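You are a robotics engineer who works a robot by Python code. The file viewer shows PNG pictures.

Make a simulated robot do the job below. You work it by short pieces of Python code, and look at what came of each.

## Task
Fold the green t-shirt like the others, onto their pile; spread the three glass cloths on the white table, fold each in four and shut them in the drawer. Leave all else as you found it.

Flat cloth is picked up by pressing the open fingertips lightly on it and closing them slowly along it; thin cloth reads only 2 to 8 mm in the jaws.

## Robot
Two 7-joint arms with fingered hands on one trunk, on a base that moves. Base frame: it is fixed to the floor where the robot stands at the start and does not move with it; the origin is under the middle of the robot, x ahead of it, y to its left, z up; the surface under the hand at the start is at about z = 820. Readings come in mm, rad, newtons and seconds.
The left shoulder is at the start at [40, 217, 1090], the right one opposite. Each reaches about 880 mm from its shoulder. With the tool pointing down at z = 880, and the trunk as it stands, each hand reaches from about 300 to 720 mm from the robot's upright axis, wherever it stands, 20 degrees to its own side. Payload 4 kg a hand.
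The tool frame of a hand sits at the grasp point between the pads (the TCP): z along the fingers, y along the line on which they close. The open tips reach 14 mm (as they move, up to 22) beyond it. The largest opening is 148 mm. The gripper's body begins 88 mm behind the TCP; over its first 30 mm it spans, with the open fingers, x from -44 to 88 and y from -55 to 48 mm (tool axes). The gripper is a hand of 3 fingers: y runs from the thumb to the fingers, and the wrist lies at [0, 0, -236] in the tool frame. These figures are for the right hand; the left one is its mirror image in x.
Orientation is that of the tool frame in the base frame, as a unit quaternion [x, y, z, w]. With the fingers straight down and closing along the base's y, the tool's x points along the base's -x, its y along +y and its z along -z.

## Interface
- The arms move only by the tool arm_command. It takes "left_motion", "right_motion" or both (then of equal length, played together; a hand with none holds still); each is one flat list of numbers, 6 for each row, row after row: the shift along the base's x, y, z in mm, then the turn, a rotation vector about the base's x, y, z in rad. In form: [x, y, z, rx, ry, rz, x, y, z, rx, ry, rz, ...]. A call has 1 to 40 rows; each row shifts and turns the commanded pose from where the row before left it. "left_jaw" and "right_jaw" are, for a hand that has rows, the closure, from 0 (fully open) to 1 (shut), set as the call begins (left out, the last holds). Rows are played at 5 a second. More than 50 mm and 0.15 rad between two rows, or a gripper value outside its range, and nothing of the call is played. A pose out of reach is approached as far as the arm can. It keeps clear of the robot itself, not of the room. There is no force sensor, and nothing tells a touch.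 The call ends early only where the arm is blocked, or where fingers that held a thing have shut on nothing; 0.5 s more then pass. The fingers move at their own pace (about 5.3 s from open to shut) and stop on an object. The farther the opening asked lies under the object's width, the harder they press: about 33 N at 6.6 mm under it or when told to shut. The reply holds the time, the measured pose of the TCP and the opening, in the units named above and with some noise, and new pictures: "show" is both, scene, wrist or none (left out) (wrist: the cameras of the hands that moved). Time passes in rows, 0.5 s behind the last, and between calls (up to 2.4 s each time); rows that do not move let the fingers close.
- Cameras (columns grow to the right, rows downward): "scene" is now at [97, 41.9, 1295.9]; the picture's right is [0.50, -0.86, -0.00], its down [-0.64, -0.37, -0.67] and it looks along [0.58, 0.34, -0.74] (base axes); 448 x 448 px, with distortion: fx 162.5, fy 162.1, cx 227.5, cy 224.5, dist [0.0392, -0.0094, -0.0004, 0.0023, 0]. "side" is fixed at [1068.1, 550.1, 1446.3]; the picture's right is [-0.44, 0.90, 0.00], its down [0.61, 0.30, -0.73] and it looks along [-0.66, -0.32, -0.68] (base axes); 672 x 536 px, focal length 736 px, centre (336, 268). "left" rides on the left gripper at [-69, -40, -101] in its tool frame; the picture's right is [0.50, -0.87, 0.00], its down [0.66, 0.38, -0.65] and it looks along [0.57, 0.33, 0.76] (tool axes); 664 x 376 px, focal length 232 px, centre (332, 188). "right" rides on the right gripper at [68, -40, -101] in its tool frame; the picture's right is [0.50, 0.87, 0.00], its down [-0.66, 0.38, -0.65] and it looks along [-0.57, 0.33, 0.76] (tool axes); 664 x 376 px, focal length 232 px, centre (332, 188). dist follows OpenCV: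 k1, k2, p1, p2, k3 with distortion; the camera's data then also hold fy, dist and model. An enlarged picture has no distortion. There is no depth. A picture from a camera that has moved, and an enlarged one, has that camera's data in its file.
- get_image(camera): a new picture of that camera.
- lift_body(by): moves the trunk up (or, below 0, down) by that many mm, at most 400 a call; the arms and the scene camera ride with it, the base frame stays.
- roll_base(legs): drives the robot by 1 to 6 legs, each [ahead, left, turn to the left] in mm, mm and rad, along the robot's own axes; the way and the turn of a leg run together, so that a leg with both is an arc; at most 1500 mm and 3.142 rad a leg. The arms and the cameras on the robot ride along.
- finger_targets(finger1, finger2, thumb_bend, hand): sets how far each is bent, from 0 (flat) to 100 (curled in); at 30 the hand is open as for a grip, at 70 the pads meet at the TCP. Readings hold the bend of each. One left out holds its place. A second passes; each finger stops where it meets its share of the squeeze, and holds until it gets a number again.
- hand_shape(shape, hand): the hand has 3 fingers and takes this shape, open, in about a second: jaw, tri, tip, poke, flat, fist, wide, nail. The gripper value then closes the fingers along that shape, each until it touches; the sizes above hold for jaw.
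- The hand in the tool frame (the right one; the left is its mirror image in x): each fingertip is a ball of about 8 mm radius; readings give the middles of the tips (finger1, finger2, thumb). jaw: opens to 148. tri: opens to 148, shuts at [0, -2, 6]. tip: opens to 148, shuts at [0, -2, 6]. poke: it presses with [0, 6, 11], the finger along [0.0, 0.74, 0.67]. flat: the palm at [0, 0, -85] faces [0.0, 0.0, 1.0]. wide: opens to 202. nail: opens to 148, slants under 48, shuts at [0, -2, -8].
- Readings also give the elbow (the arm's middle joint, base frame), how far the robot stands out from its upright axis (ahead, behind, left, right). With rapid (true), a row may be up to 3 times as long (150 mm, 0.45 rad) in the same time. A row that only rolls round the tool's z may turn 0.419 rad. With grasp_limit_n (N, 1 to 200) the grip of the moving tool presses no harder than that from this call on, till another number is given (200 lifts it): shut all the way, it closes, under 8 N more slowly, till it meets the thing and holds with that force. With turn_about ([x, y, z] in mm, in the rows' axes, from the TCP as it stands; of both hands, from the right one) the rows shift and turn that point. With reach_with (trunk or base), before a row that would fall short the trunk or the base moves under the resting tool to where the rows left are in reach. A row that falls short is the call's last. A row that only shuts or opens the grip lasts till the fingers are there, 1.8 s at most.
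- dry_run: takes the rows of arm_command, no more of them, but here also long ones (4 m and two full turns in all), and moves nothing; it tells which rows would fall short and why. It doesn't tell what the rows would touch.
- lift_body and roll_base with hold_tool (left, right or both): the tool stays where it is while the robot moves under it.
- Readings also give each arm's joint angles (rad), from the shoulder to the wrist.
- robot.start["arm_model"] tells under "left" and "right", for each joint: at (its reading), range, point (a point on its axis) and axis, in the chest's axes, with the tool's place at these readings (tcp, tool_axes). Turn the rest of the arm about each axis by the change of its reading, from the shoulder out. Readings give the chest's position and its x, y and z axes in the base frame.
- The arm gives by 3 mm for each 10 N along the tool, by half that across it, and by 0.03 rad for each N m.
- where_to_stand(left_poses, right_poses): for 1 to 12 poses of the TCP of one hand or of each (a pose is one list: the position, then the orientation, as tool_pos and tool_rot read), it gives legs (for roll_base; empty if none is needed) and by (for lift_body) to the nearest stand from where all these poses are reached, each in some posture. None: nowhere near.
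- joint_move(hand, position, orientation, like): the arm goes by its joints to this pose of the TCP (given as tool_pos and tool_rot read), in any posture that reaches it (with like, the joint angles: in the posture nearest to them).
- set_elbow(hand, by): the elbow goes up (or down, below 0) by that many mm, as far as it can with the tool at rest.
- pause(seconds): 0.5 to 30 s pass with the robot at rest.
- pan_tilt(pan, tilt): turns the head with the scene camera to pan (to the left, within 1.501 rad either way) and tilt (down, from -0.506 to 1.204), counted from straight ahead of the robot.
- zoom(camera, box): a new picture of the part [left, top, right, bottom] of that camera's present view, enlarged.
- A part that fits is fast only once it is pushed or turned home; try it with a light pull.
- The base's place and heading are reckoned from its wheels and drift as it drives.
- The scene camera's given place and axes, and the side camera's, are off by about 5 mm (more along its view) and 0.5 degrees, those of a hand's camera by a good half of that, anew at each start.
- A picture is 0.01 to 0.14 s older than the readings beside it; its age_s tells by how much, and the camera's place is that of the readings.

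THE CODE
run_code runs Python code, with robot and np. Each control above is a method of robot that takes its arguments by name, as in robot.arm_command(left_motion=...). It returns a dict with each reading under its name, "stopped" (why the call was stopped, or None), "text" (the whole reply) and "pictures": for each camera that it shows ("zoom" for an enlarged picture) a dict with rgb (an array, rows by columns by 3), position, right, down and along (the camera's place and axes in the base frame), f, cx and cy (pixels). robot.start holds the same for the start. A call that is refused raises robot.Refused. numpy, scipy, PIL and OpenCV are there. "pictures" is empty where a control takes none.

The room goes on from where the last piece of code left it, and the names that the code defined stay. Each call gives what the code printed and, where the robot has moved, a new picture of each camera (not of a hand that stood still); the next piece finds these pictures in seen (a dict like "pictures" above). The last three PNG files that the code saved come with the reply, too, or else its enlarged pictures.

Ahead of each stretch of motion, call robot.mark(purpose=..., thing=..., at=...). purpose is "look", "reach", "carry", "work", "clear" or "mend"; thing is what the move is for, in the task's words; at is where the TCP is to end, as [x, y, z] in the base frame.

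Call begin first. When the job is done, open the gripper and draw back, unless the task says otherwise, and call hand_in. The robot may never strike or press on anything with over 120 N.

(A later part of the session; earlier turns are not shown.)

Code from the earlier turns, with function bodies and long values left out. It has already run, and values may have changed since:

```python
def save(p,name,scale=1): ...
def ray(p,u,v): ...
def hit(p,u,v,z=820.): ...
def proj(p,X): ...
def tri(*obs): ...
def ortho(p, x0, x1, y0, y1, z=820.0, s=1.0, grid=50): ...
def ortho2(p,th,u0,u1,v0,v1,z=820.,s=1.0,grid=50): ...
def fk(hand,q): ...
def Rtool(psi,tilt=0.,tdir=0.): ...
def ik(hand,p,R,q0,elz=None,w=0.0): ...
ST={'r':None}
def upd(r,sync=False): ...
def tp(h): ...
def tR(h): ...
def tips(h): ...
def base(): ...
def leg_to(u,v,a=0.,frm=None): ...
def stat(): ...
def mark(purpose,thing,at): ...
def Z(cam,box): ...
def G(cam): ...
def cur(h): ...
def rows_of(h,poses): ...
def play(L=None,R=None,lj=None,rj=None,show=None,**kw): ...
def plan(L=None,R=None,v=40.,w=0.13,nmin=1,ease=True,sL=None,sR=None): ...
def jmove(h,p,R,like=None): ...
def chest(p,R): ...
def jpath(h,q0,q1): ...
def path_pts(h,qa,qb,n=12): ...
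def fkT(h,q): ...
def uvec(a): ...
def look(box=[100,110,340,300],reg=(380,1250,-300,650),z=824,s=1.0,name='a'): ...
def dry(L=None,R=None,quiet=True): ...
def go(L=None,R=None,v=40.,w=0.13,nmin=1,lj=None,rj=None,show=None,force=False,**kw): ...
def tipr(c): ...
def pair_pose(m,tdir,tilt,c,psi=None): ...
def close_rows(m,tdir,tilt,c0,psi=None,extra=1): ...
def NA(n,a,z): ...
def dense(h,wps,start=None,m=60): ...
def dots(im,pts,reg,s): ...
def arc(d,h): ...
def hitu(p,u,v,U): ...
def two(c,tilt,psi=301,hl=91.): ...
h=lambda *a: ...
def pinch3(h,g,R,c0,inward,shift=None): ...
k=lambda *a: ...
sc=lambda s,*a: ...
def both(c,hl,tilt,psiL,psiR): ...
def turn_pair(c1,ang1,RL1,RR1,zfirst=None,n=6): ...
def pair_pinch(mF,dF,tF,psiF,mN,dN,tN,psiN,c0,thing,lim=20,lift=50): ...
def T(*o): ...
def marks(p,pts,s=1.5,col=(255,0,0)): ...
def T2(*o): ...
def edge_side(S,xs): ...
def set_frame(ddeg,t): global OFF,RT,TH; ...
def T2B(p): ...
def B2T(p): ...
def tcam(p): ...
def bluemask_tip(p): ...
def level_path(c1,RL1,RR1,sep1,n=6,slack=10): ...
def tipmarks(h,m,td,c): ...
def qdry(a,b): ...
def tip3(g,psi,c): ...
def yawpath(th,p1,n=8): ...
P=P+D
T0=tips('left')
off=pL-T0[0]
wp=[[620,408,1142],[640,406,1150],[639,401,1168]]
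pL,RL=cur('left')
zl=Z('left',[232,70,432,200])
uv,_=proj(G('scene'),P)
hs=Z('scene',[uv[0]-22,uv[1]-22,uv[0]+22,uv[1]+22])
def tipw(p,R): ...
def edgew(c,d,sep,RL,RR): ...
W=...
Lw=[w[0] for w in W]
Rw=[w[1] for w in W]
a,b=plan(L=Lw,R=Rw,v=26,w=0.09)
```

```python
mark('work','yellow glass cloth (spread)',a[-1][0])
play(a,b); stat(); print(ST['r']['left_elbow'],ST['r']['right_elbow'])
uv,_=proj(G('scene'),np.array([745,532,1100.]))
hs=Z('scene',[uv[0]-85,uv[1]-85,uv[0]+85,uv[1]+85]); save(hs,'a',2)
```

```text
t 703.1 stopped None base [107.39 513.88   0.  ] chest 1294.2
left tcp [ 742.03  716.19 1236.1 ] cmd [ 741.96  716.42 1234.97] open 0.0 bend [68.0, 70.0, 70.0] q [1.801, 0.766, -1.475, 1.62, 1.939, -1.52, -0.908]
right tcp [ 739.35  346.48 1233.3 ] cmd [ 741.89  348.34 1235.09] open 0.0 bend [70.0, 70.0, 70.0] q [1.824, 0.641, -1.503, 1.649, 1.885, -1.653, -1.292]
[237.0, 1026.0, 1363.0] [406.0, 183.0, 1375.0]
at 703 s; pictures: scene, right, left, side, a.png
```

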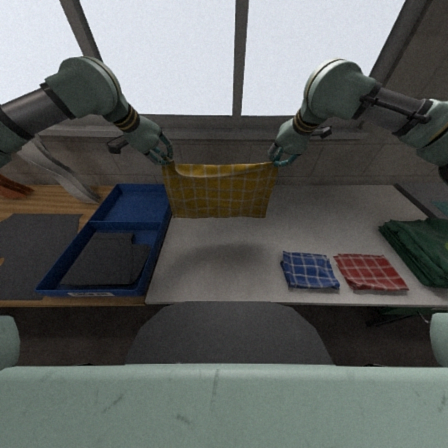

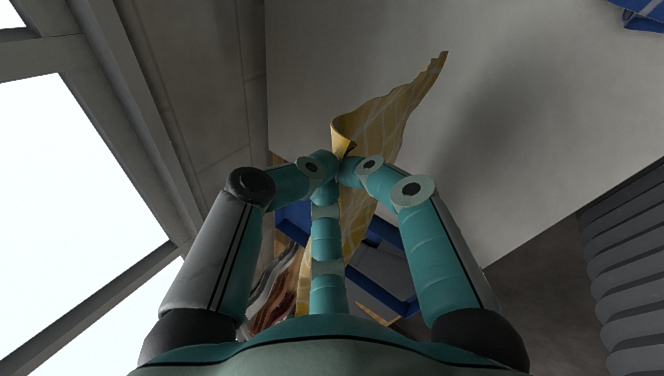

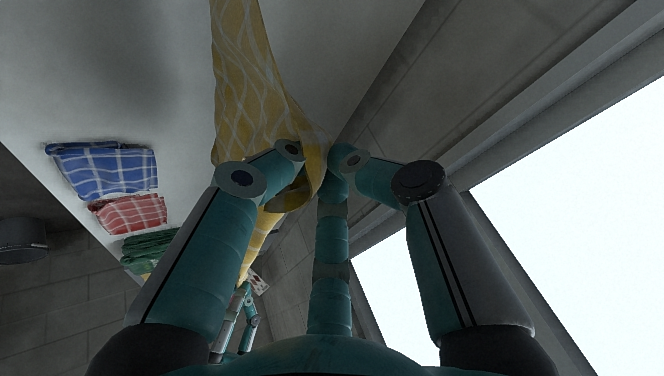

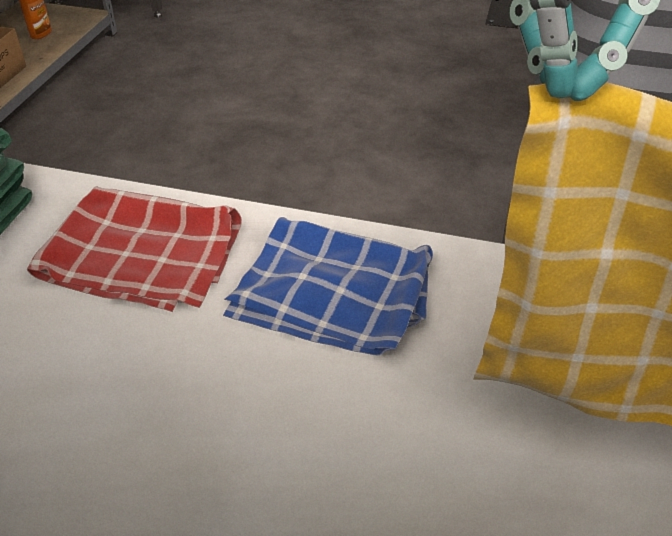

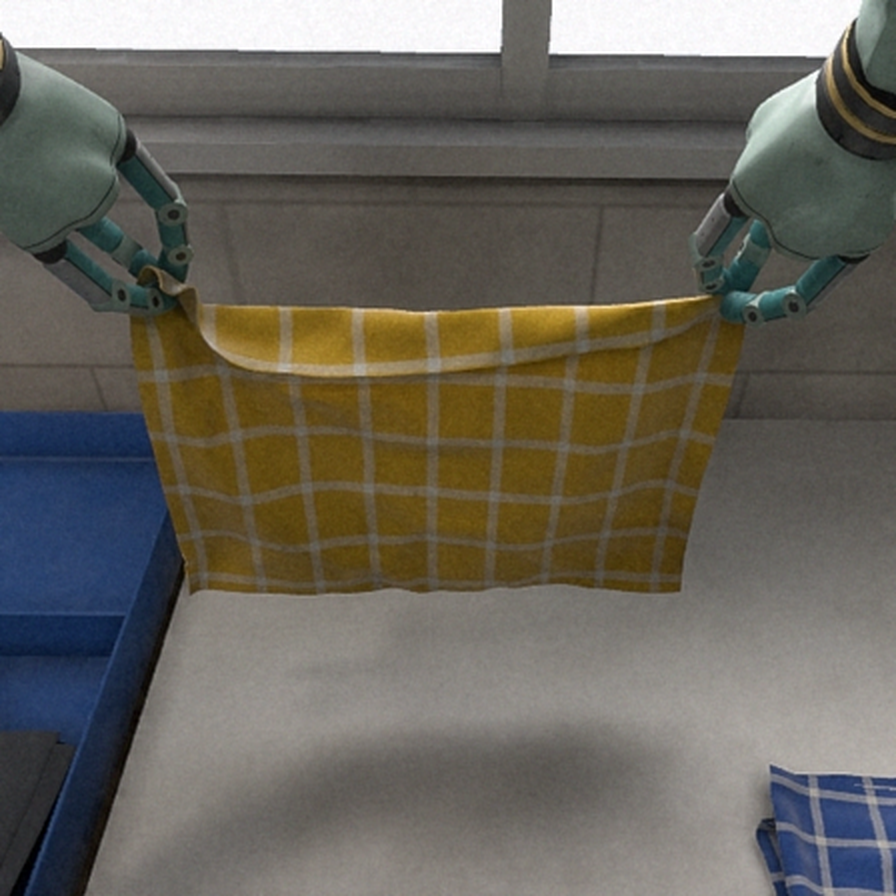

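```python
W=[edgew([800,530,1185],[0,1,0],378,Rtool(232,38,325),Rtool(162,34,12)),
   edgew([838,530,1140],[0,1,0],381,Rtool(232,40,320),Rtool(162,36,12))]
a,b=plan(L=[w[0] for w in W],R=[w[1] for w in W],v=22,w=0.09); print(len(a),dry(a,b))
if qdry(a,b):
    play(a,b); stat()
    uv,_=proj(G('scene'),np.array([838,532,1000.]))
    hs=Z('scene',[uv[0]-70,uv[1]-70,uv[0]+70,uv[1]+70]); save(hs,'a',2)
```

```text
7 True
t 707.3 stopped None base [107.39 513.88   0.  ] chest 1293.6
left tcp [ 834.48  722.95 1145.3 ] cmd [ 835.05  722.98 1144.6 ] open 0.0 bend [68.0, 70.0, 70.0] q [1.525, 0.649, -1.344, 1.168, 1.936, -1.234, -1.421]
right tcp [ 831.76  337.52 1143.8 ] cmd [ 834.55  338.77 1144.85] open 0.0 bend [70.0, 70.0, 70.0] q [1.585, 0.543, -1.447, 1.34, 1.587, -1.395, -1.583]
at 707 s; pictures: scene, right, left, side, a.png
```

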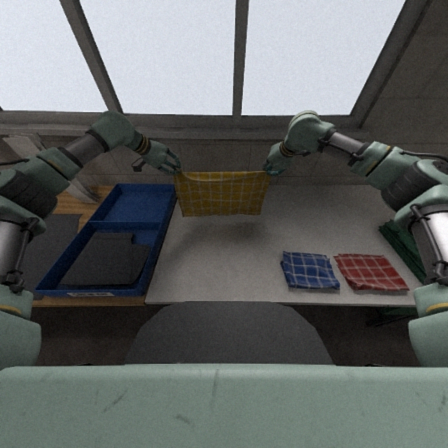

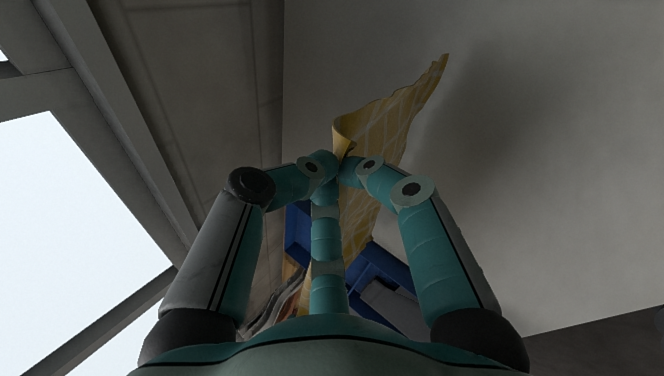

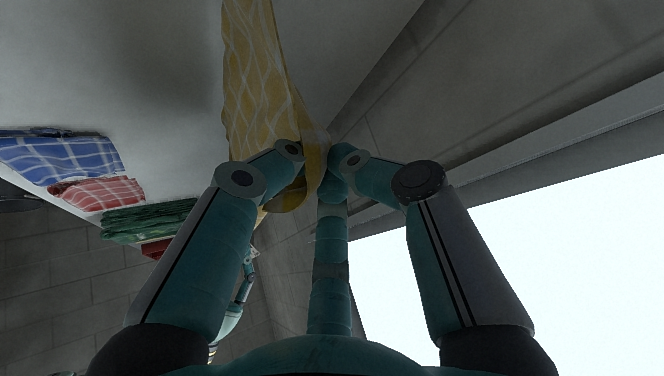

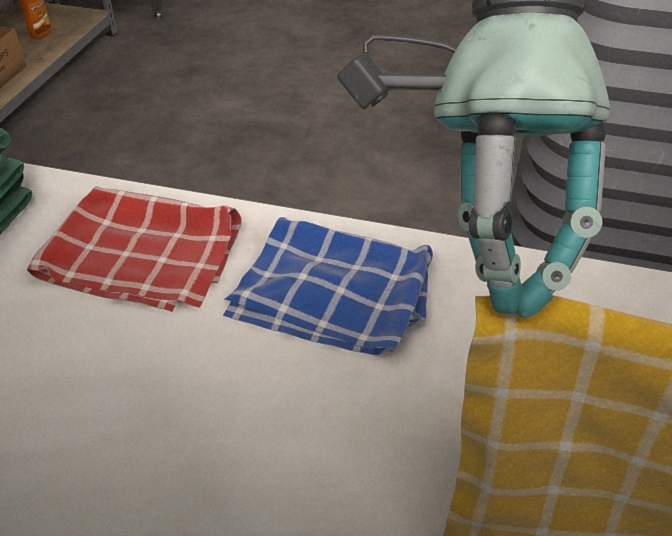

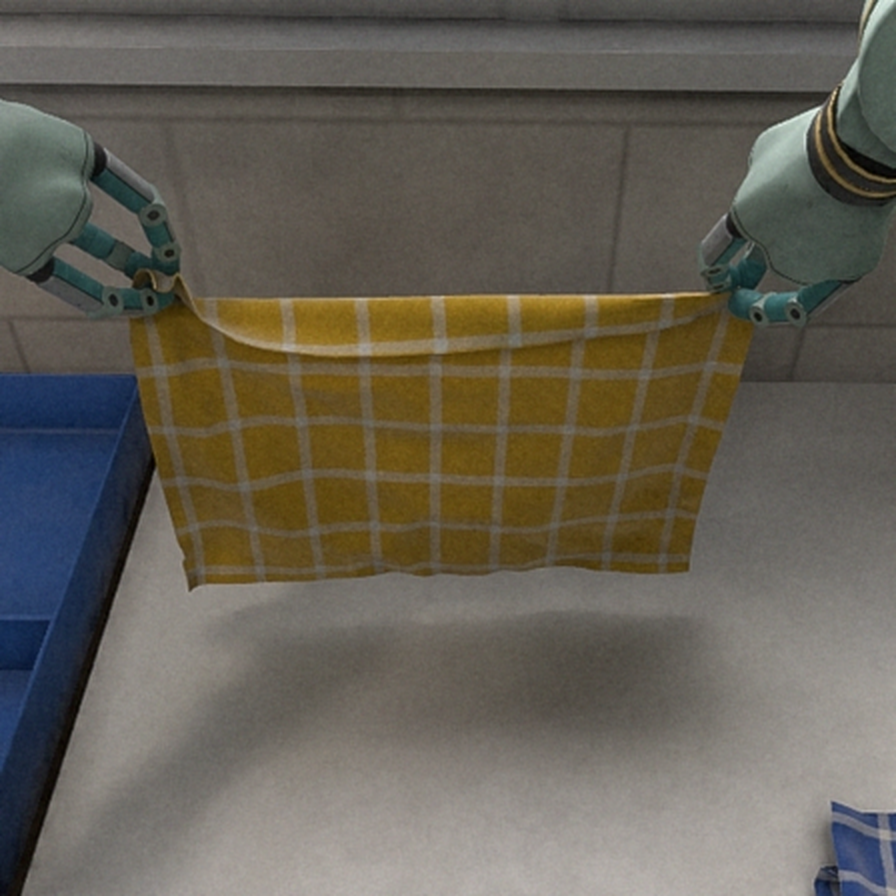

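```python
W=[edgew([825,530,1105],[0,1,0],383,Rtool(232,40,320),Rtool(162,36,12)),
   edgew([705,530,1000],[0,1,0],384,Rtool(232,36,318),Rtool(162,30,15)),
   edgew([605,530,925],[0,1,0],384,Rtool(232,32,312),Rtool(162,22,20)),
   edgew([530,530,885],[0,1,0],384,Rtool(232,28,305),Rtool(162,16,30))]
a,b=plan(L=[w[0] for w in W],R=[w[1] for w in W],v=26,w=0.09); print(len(a),dry(a,b))
if qdry(a,b):
    play(a,b); stat()
    uv,_=proj(G('scene'),np.array([640,532,830.]))
    hs=Z('scene',[uv[0]-70,uv[1]-70,uv[0]+70,uv[1]+70]); save(hs,'a',2)
    save(G('left'),'b',1.5); save(G('right'),'c',1.5)
```

```text
17 True
t 713.0 stopped None base [107.39 513.88   0.  ] chest 1293.4
left tcp [527.02 724.24 891.1 ] cmd [528.38 724.31 890.3 ] open 0.0 bend [68.0, 70.0, 70.0] q [0.995, 1.082, -1.539, 2.11, 1.258, -0.97, -0.85]
right tcp [525.49 335.06 889.5 ] cmd [528.57 337.17 890.77] open 0.0 bend [70.0, 70.0, 70.0] q [1.175, 0.843, -1.714, 2.164, 1.269, -1.408, -0.972]
at 713 s; pictures: scene, right, left, side, a.png, b.png, c.png
```

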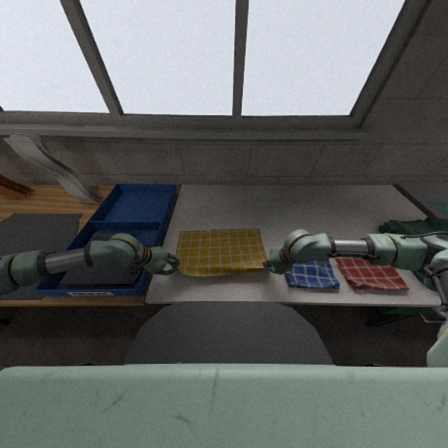

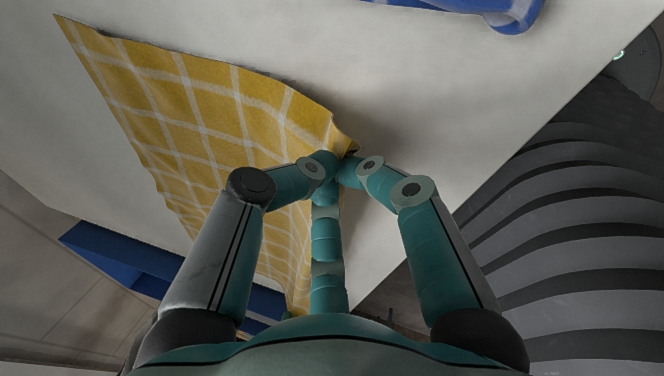

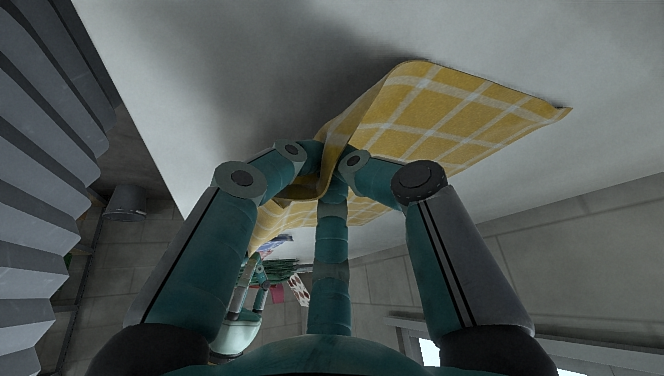

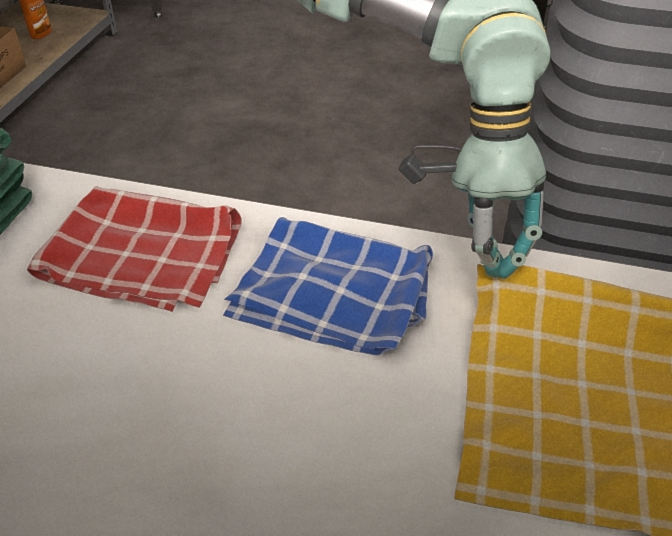

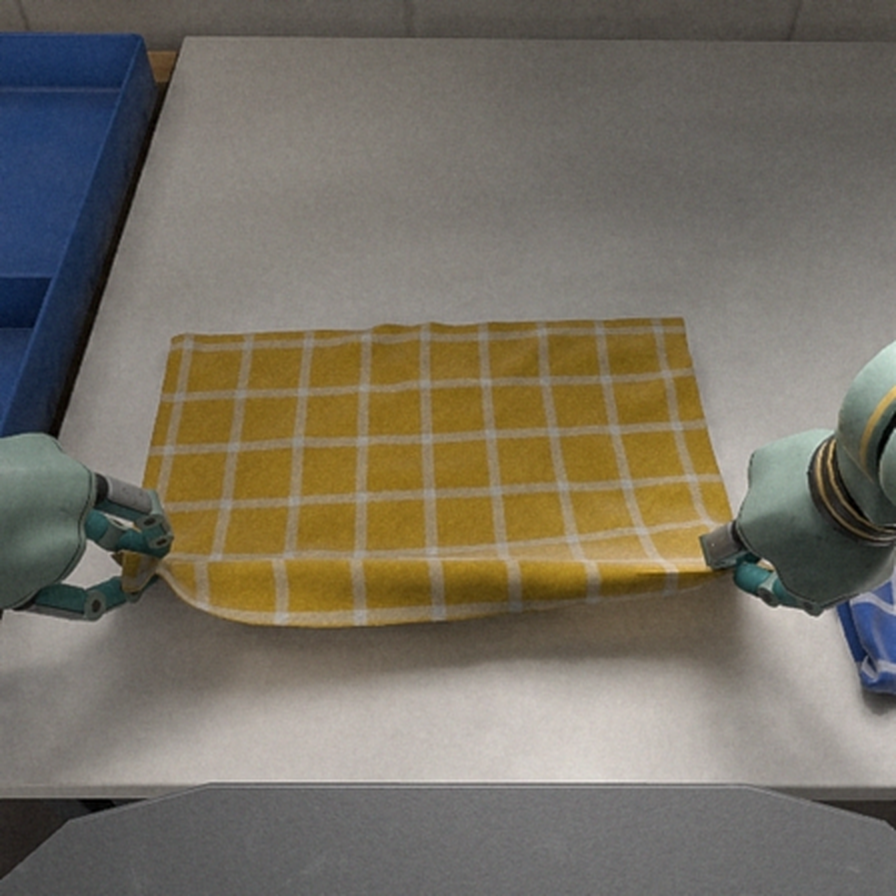

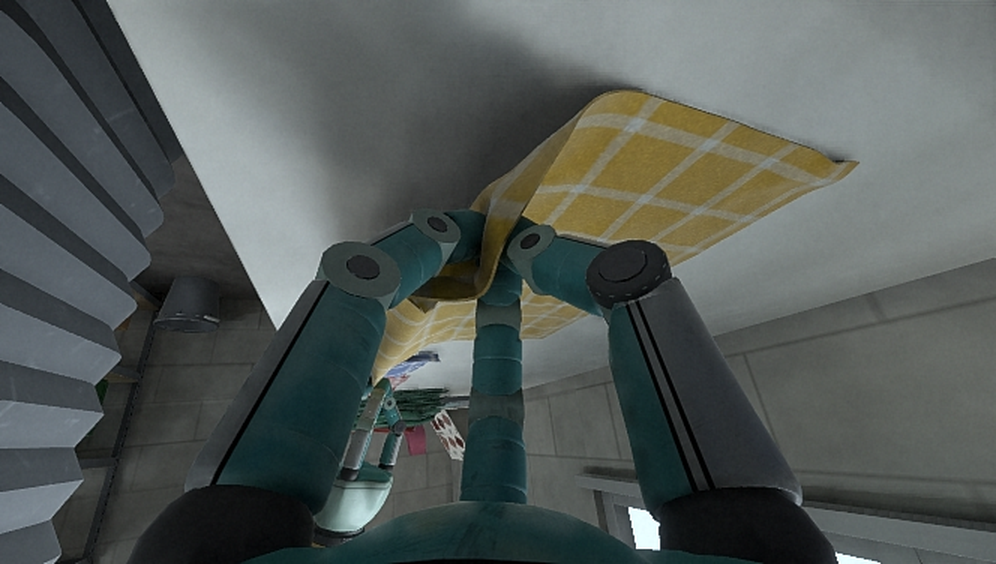

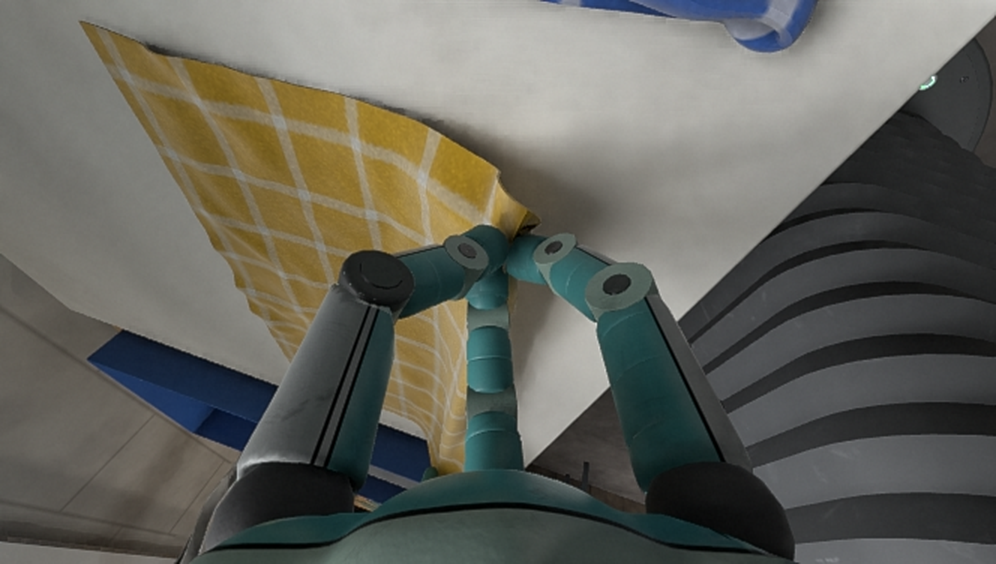

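```python
for z in (885,875,865,855,845):
    X=hit(hs,365/2,626/2,z); F=hit(hs,365/2,561/2,884); print(z,X,F,np.linalg.norm(X-F))
print(hit(hs,172/2,336/2,823),hit(hs,684/2,318/2,823))
pl=G('left'); print(np.array(pl['position']))
```

```text
885 [480.38 580.5  885.  ] [523.85 583.63 884.  ] 43.589151581181135
875 [484.72 581.61 875.  ] [523.85 583.63 884.  ] 40.19732141449878
865 [489.06 582.72 865.  ] [523.85 583.63 884.  ] 39.645712514559314
855 [493.4  583.83 855.  ] [523.85 583.63 884.  ] 42.04625727965412
845 [497.74 584.95 845.  ] [523.85 583.63 884.  ] 46.94827302702282
[756.61 764.54 823.  ] [775.81 338.34 823.  ]
[475.46 829.4  946.1 ]
at 713 s; pictures: none, as the robot has not moved
```

```python
RLf=Rtool(232,14,335); RRf=Rtool(162,12,20)
Lw=[tipw([508,722,865],Rtool(232,20,320)),tipw([503,722,843],RLf)]
Rw=[tipw([498,338,865],Rtool(162,14,25)),tipw([490,338,843],RRf)]
a,b=plan(L=Lw,R=Rw,v=13,w=0.06); print(len(a),dry(a,b))
if qdry(a,b):
    play(a,b); stat()
    uv,_=proj(G('scene'),np.array([600,532,830.]))
    hs=Z('scene',[uv[0]-70,uv[1]-70,uv[0]+70,uv[1]+70]); save(hs,'a',2)
    save(Z('left',[200,60,470,230]),'b',1.5); save(Z('right',[200,60,470,230]),'c',1.5)
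```

```text
7 True
t 715.1 stopped None base [107.39 513.88   0.  ] chest 1293.7
left tcp [501.25 721.84 850.4 ] cmd [501.68 722.61 848.82] open 0.0 bend [68.0, 70.0, 70.0] q [1.019, 0.908, -1.663, 2.152, 1.176, -1.414, -0.436]
right tcp [485.59 336.08 847.5 ] cmd [488.83 337.57 848.87] open 0.0 bend [70.0, 70.0, 70.0] q [1.089, 0.794, -1.777, 2.176, 1.194, -1.489, -0.85]
at 715 s; pictures: scene, right, left, side, a.png, b.png, c.png
```

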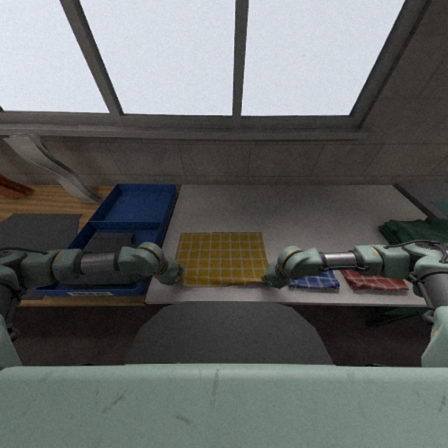

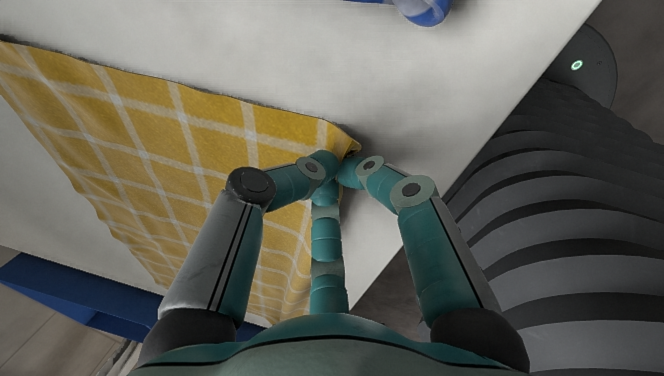

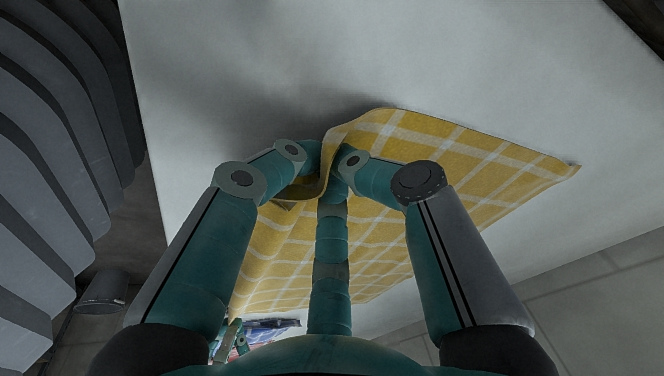

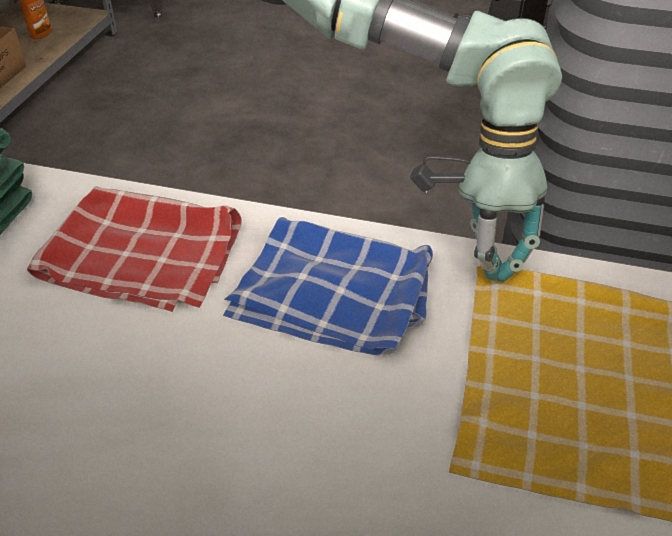

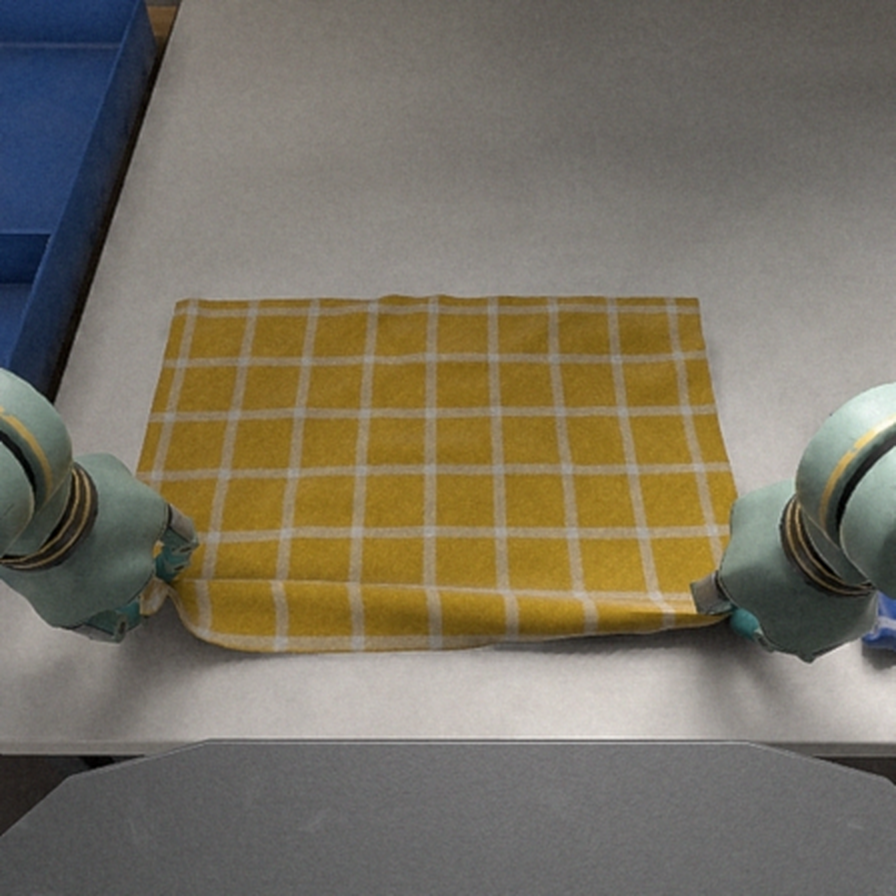

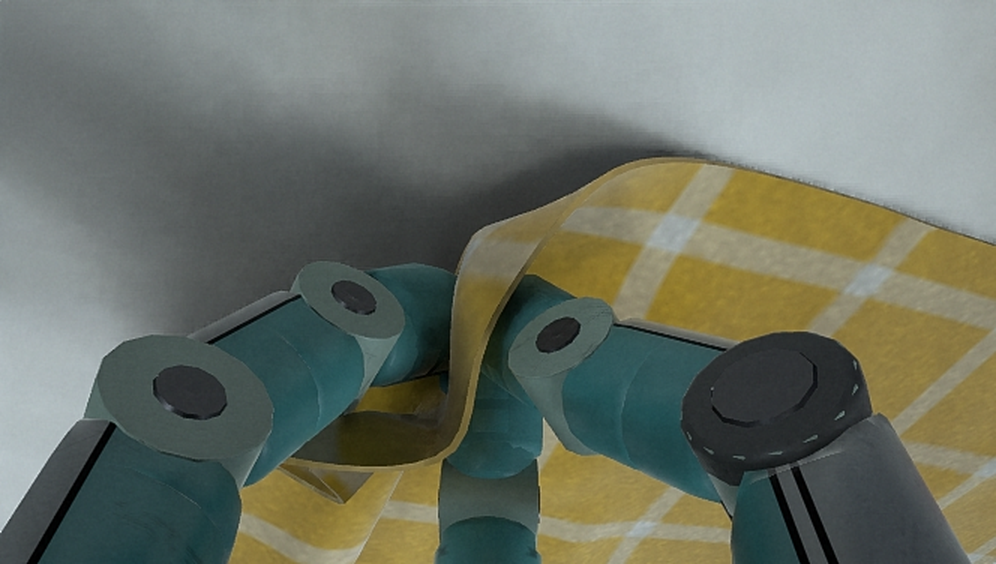

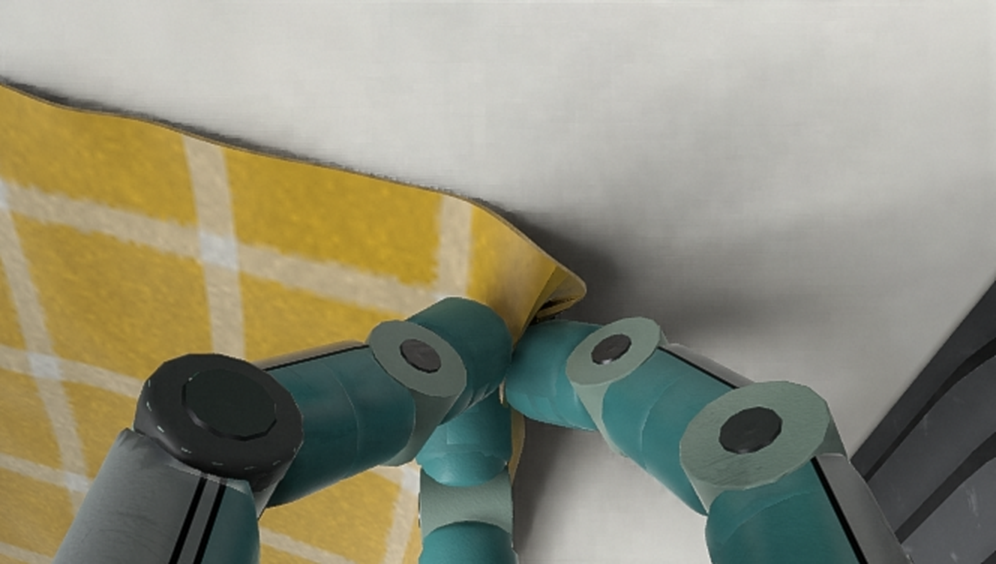

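```python
pL,RL=cur('left'); pR,RR=cur('right')
mark('clear','yellow glass cloth',pL+[-10,20,70])
n=8
a=[(pL+np.array([-16,10,-1])*(i+1)/n,RL) for i in range(n)]; b=[(pR+np.array([-8,-7,-2])*(i+1)/n,RR) for i in range(n)]
a+=[(pL+d,RL) for d in ([-26,17,-1],[-38,24,1],[-44,26,18],[-40,22,48],[-30,15,75])]
b+=[(pR+d,RR) for d in ([-13,-10,0],[-18,-13,6],[-20,-14,22],[-16,-12,50],[-8,-8,75])]
if dry(a,b):
    play(a,b,lj=0.72,rj=0.72); stat()
    uv,_=proj(G('scene'),np.array([600,532,830.]))
    hs=Z('scene',[uv[0]-70,uv[1]-70,uv[0]+70,uv[1]+70]); save(ortho(hs,400,820,270,800,z=823,s=1.8),'a')
    save(G('left'),'b',1.5); save(G('right'),'c',1.5)
```

```text
t 718.2 stopped None base [107.39 513.88   0.  ] chest 1293.7
left tcp [470.56 737.01 925.4 ] cmd [471.68 737.61 923.82] open 41.9 bend [59.0, 58.0, 59.0] q [1.148, 1.026, -1.639, 2.393, 1.353, -1.569, -0.328]
right tcp [477.88 327.76 923.  ] cmd [480.83 329.57 923.87] open 43.3 bend [59.0, 59.0, 58.0] q [1.258, 0.857, -1.758, 2.353, 1.401, -1.611, -0.764]
at 718 s; pictures: scene, right, left, side, a.png, b.png, c.png
```

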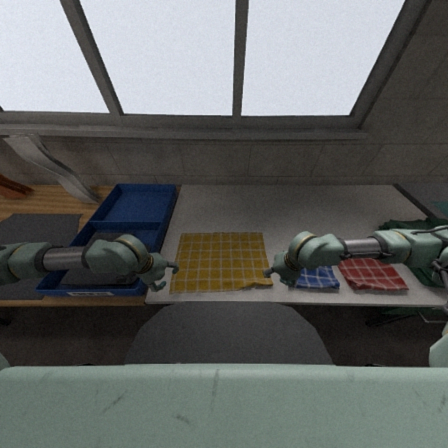

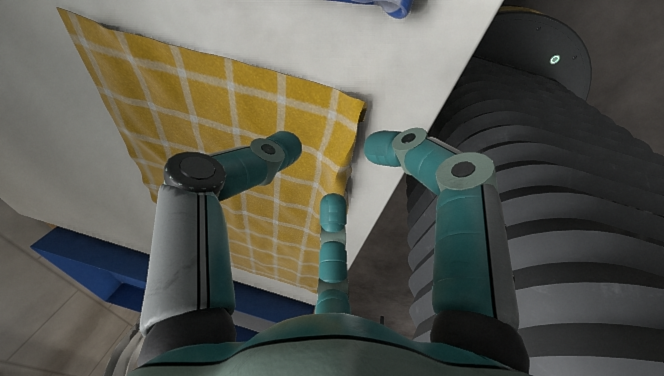

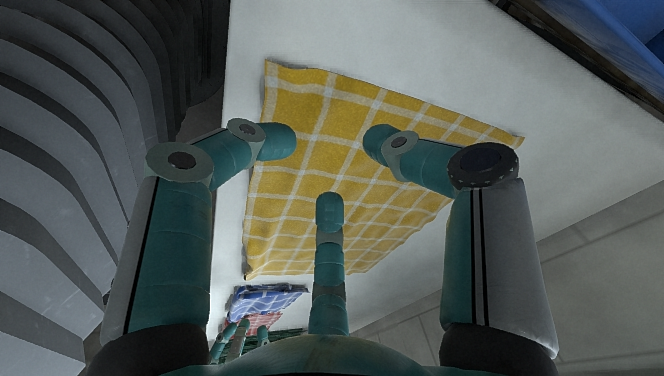

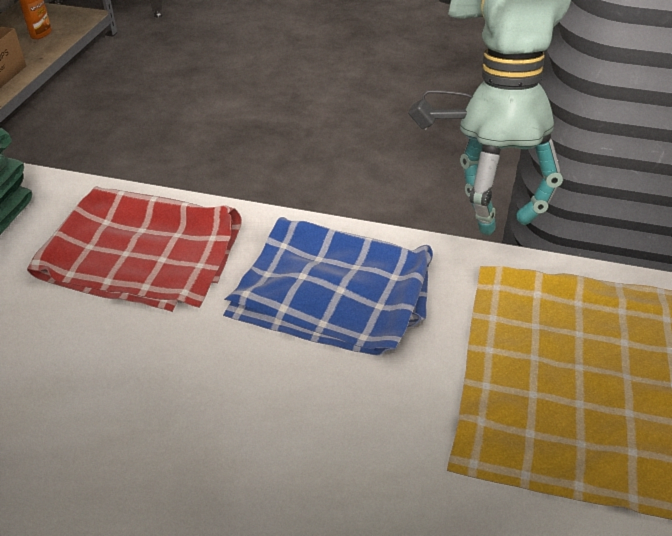

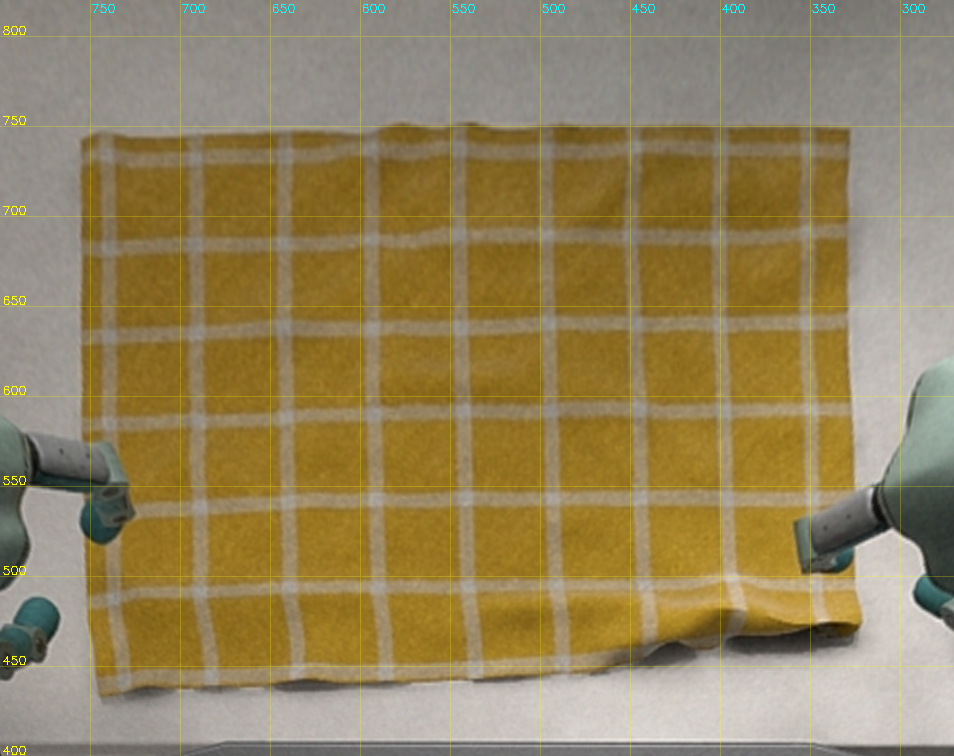

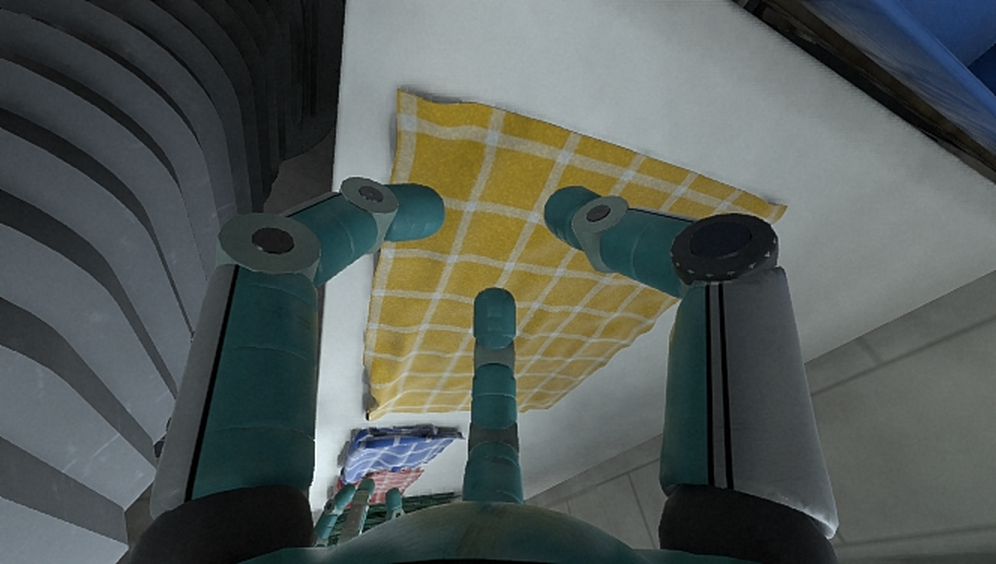

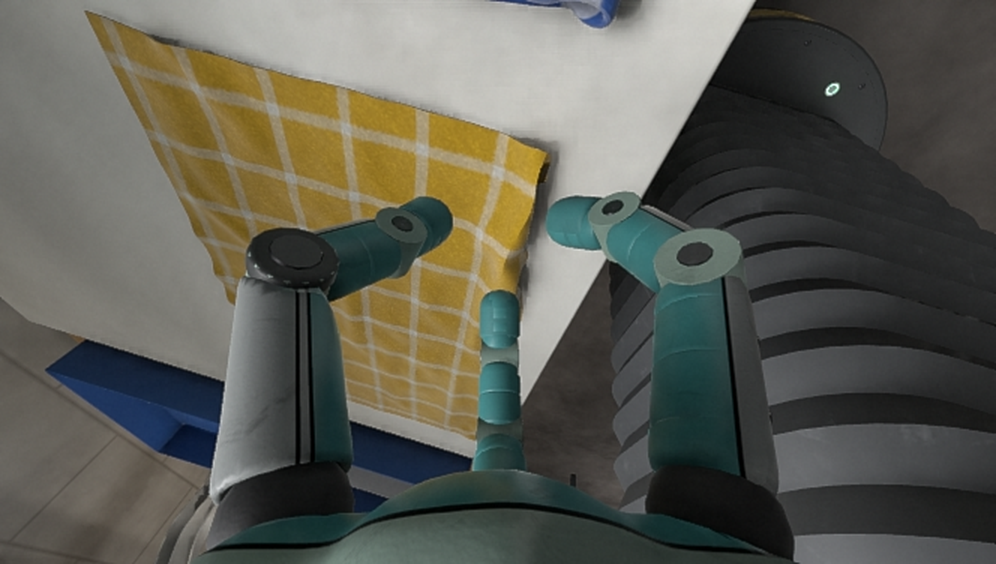

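```python
zr=Z('right',[290,70,410,200]); save(zr,'a',1.5)
uv,_=proj(G('scene'),np.array([470,390,825.])); zs=Z('scene',[uv[0]-22,uv[1]-22,uv[0]+22,uv[1]+22]); save(zs,'b',2)
zl=Z('left',[215,245,305,295]); save(zl,'c',1.5)
```

```text
at 718 s; pictures: a.png, b.png, c.png
```

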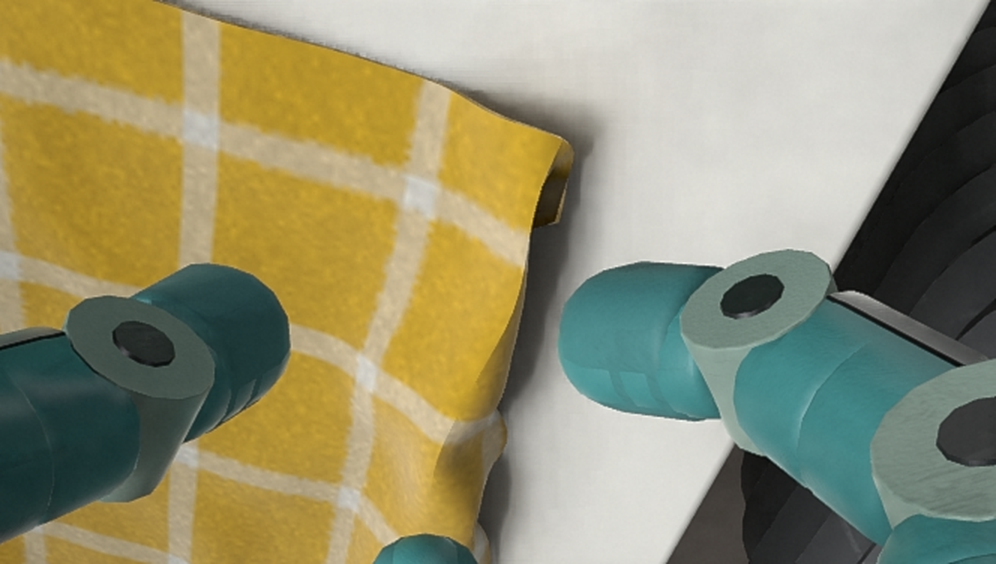

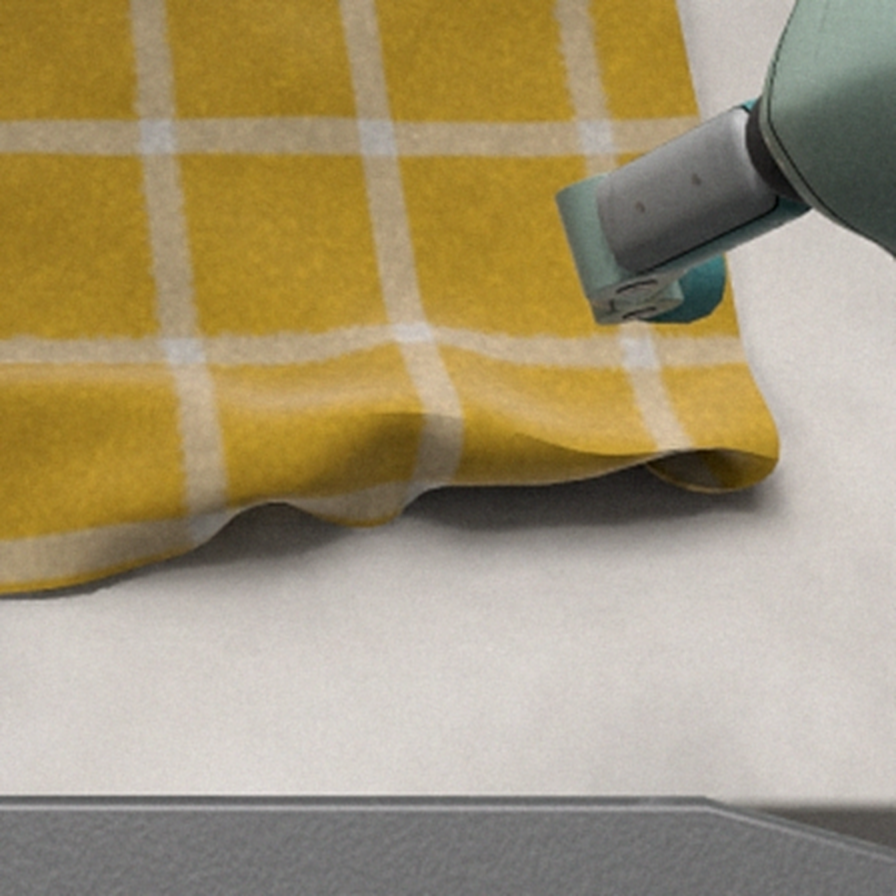

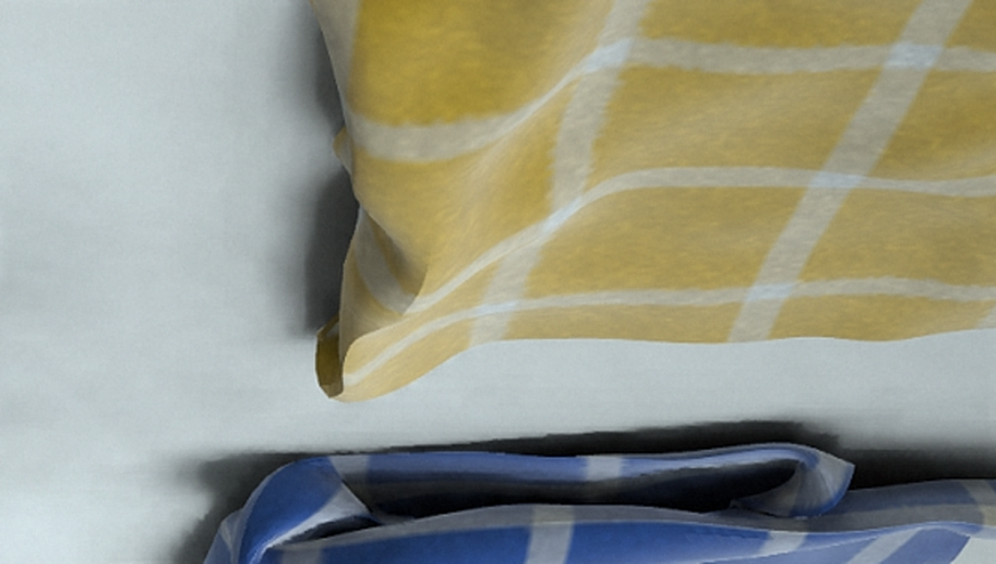

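```python
mF=np.array([721,533,828.5]); mN=np.array([472,528,828.5])
gF=pair_pose(mF,0,12,0.675,181); gN=pair_pose(mN,180,4,0.675,121)
a,b=plan(L=[([620,650,935],Rtool(205,12,350)),(gF[0]+[0,0,55],gF[1])],R=[([480,440,925],Rtool(140,4,60)),(gN[0]+[0,0,55],gN[1])],v=36)
if dry(a,b):
    mark('reach','yellow glass cloth (first fold)',gF[0])
    play(a,b,lj=0.675,rj=0.675); stat()
    pl=G('left'); pr=G('right')
    save(marks(pl,tipmarks('left',mF,0,0.675)),'a'); save(marks(pr,tipmarks('right',mN,180,0.675)),'b')
    uv,_=proj(G('scene'),np.array([600,532,830.]))
    hs=Z('scene',[uv[0]-70,uv[1]-70,uv[0]+70,uv[1]+70]); save(ortho(hs,400,820,270,800,z=823,s=1.8),'c')
```

```text
t 721.8 stopped None base [107.39 513.88   0.  ] chest 1293.8
left tcp [734.88 532.68 893.8 ] cmd [735.43 533.   892.7 ] open 48.0 bend [57.0, 57.0, 57.0] q [1.26, 0.098, -1.552, 1.018, 1.576, -1.525, -1.705]
right tcp [454.36 526.54 889.9 ] cmd [456.43 528.   890.6 ] open 49.1 bend [57.0, 57.0, 57.0] q [1.293, 0.188, -1.817, 1.911, 1.765, -1.646, 0.164]
at 722 s; pictures: scene, right, left, side, a.png, b.png, c.png
```

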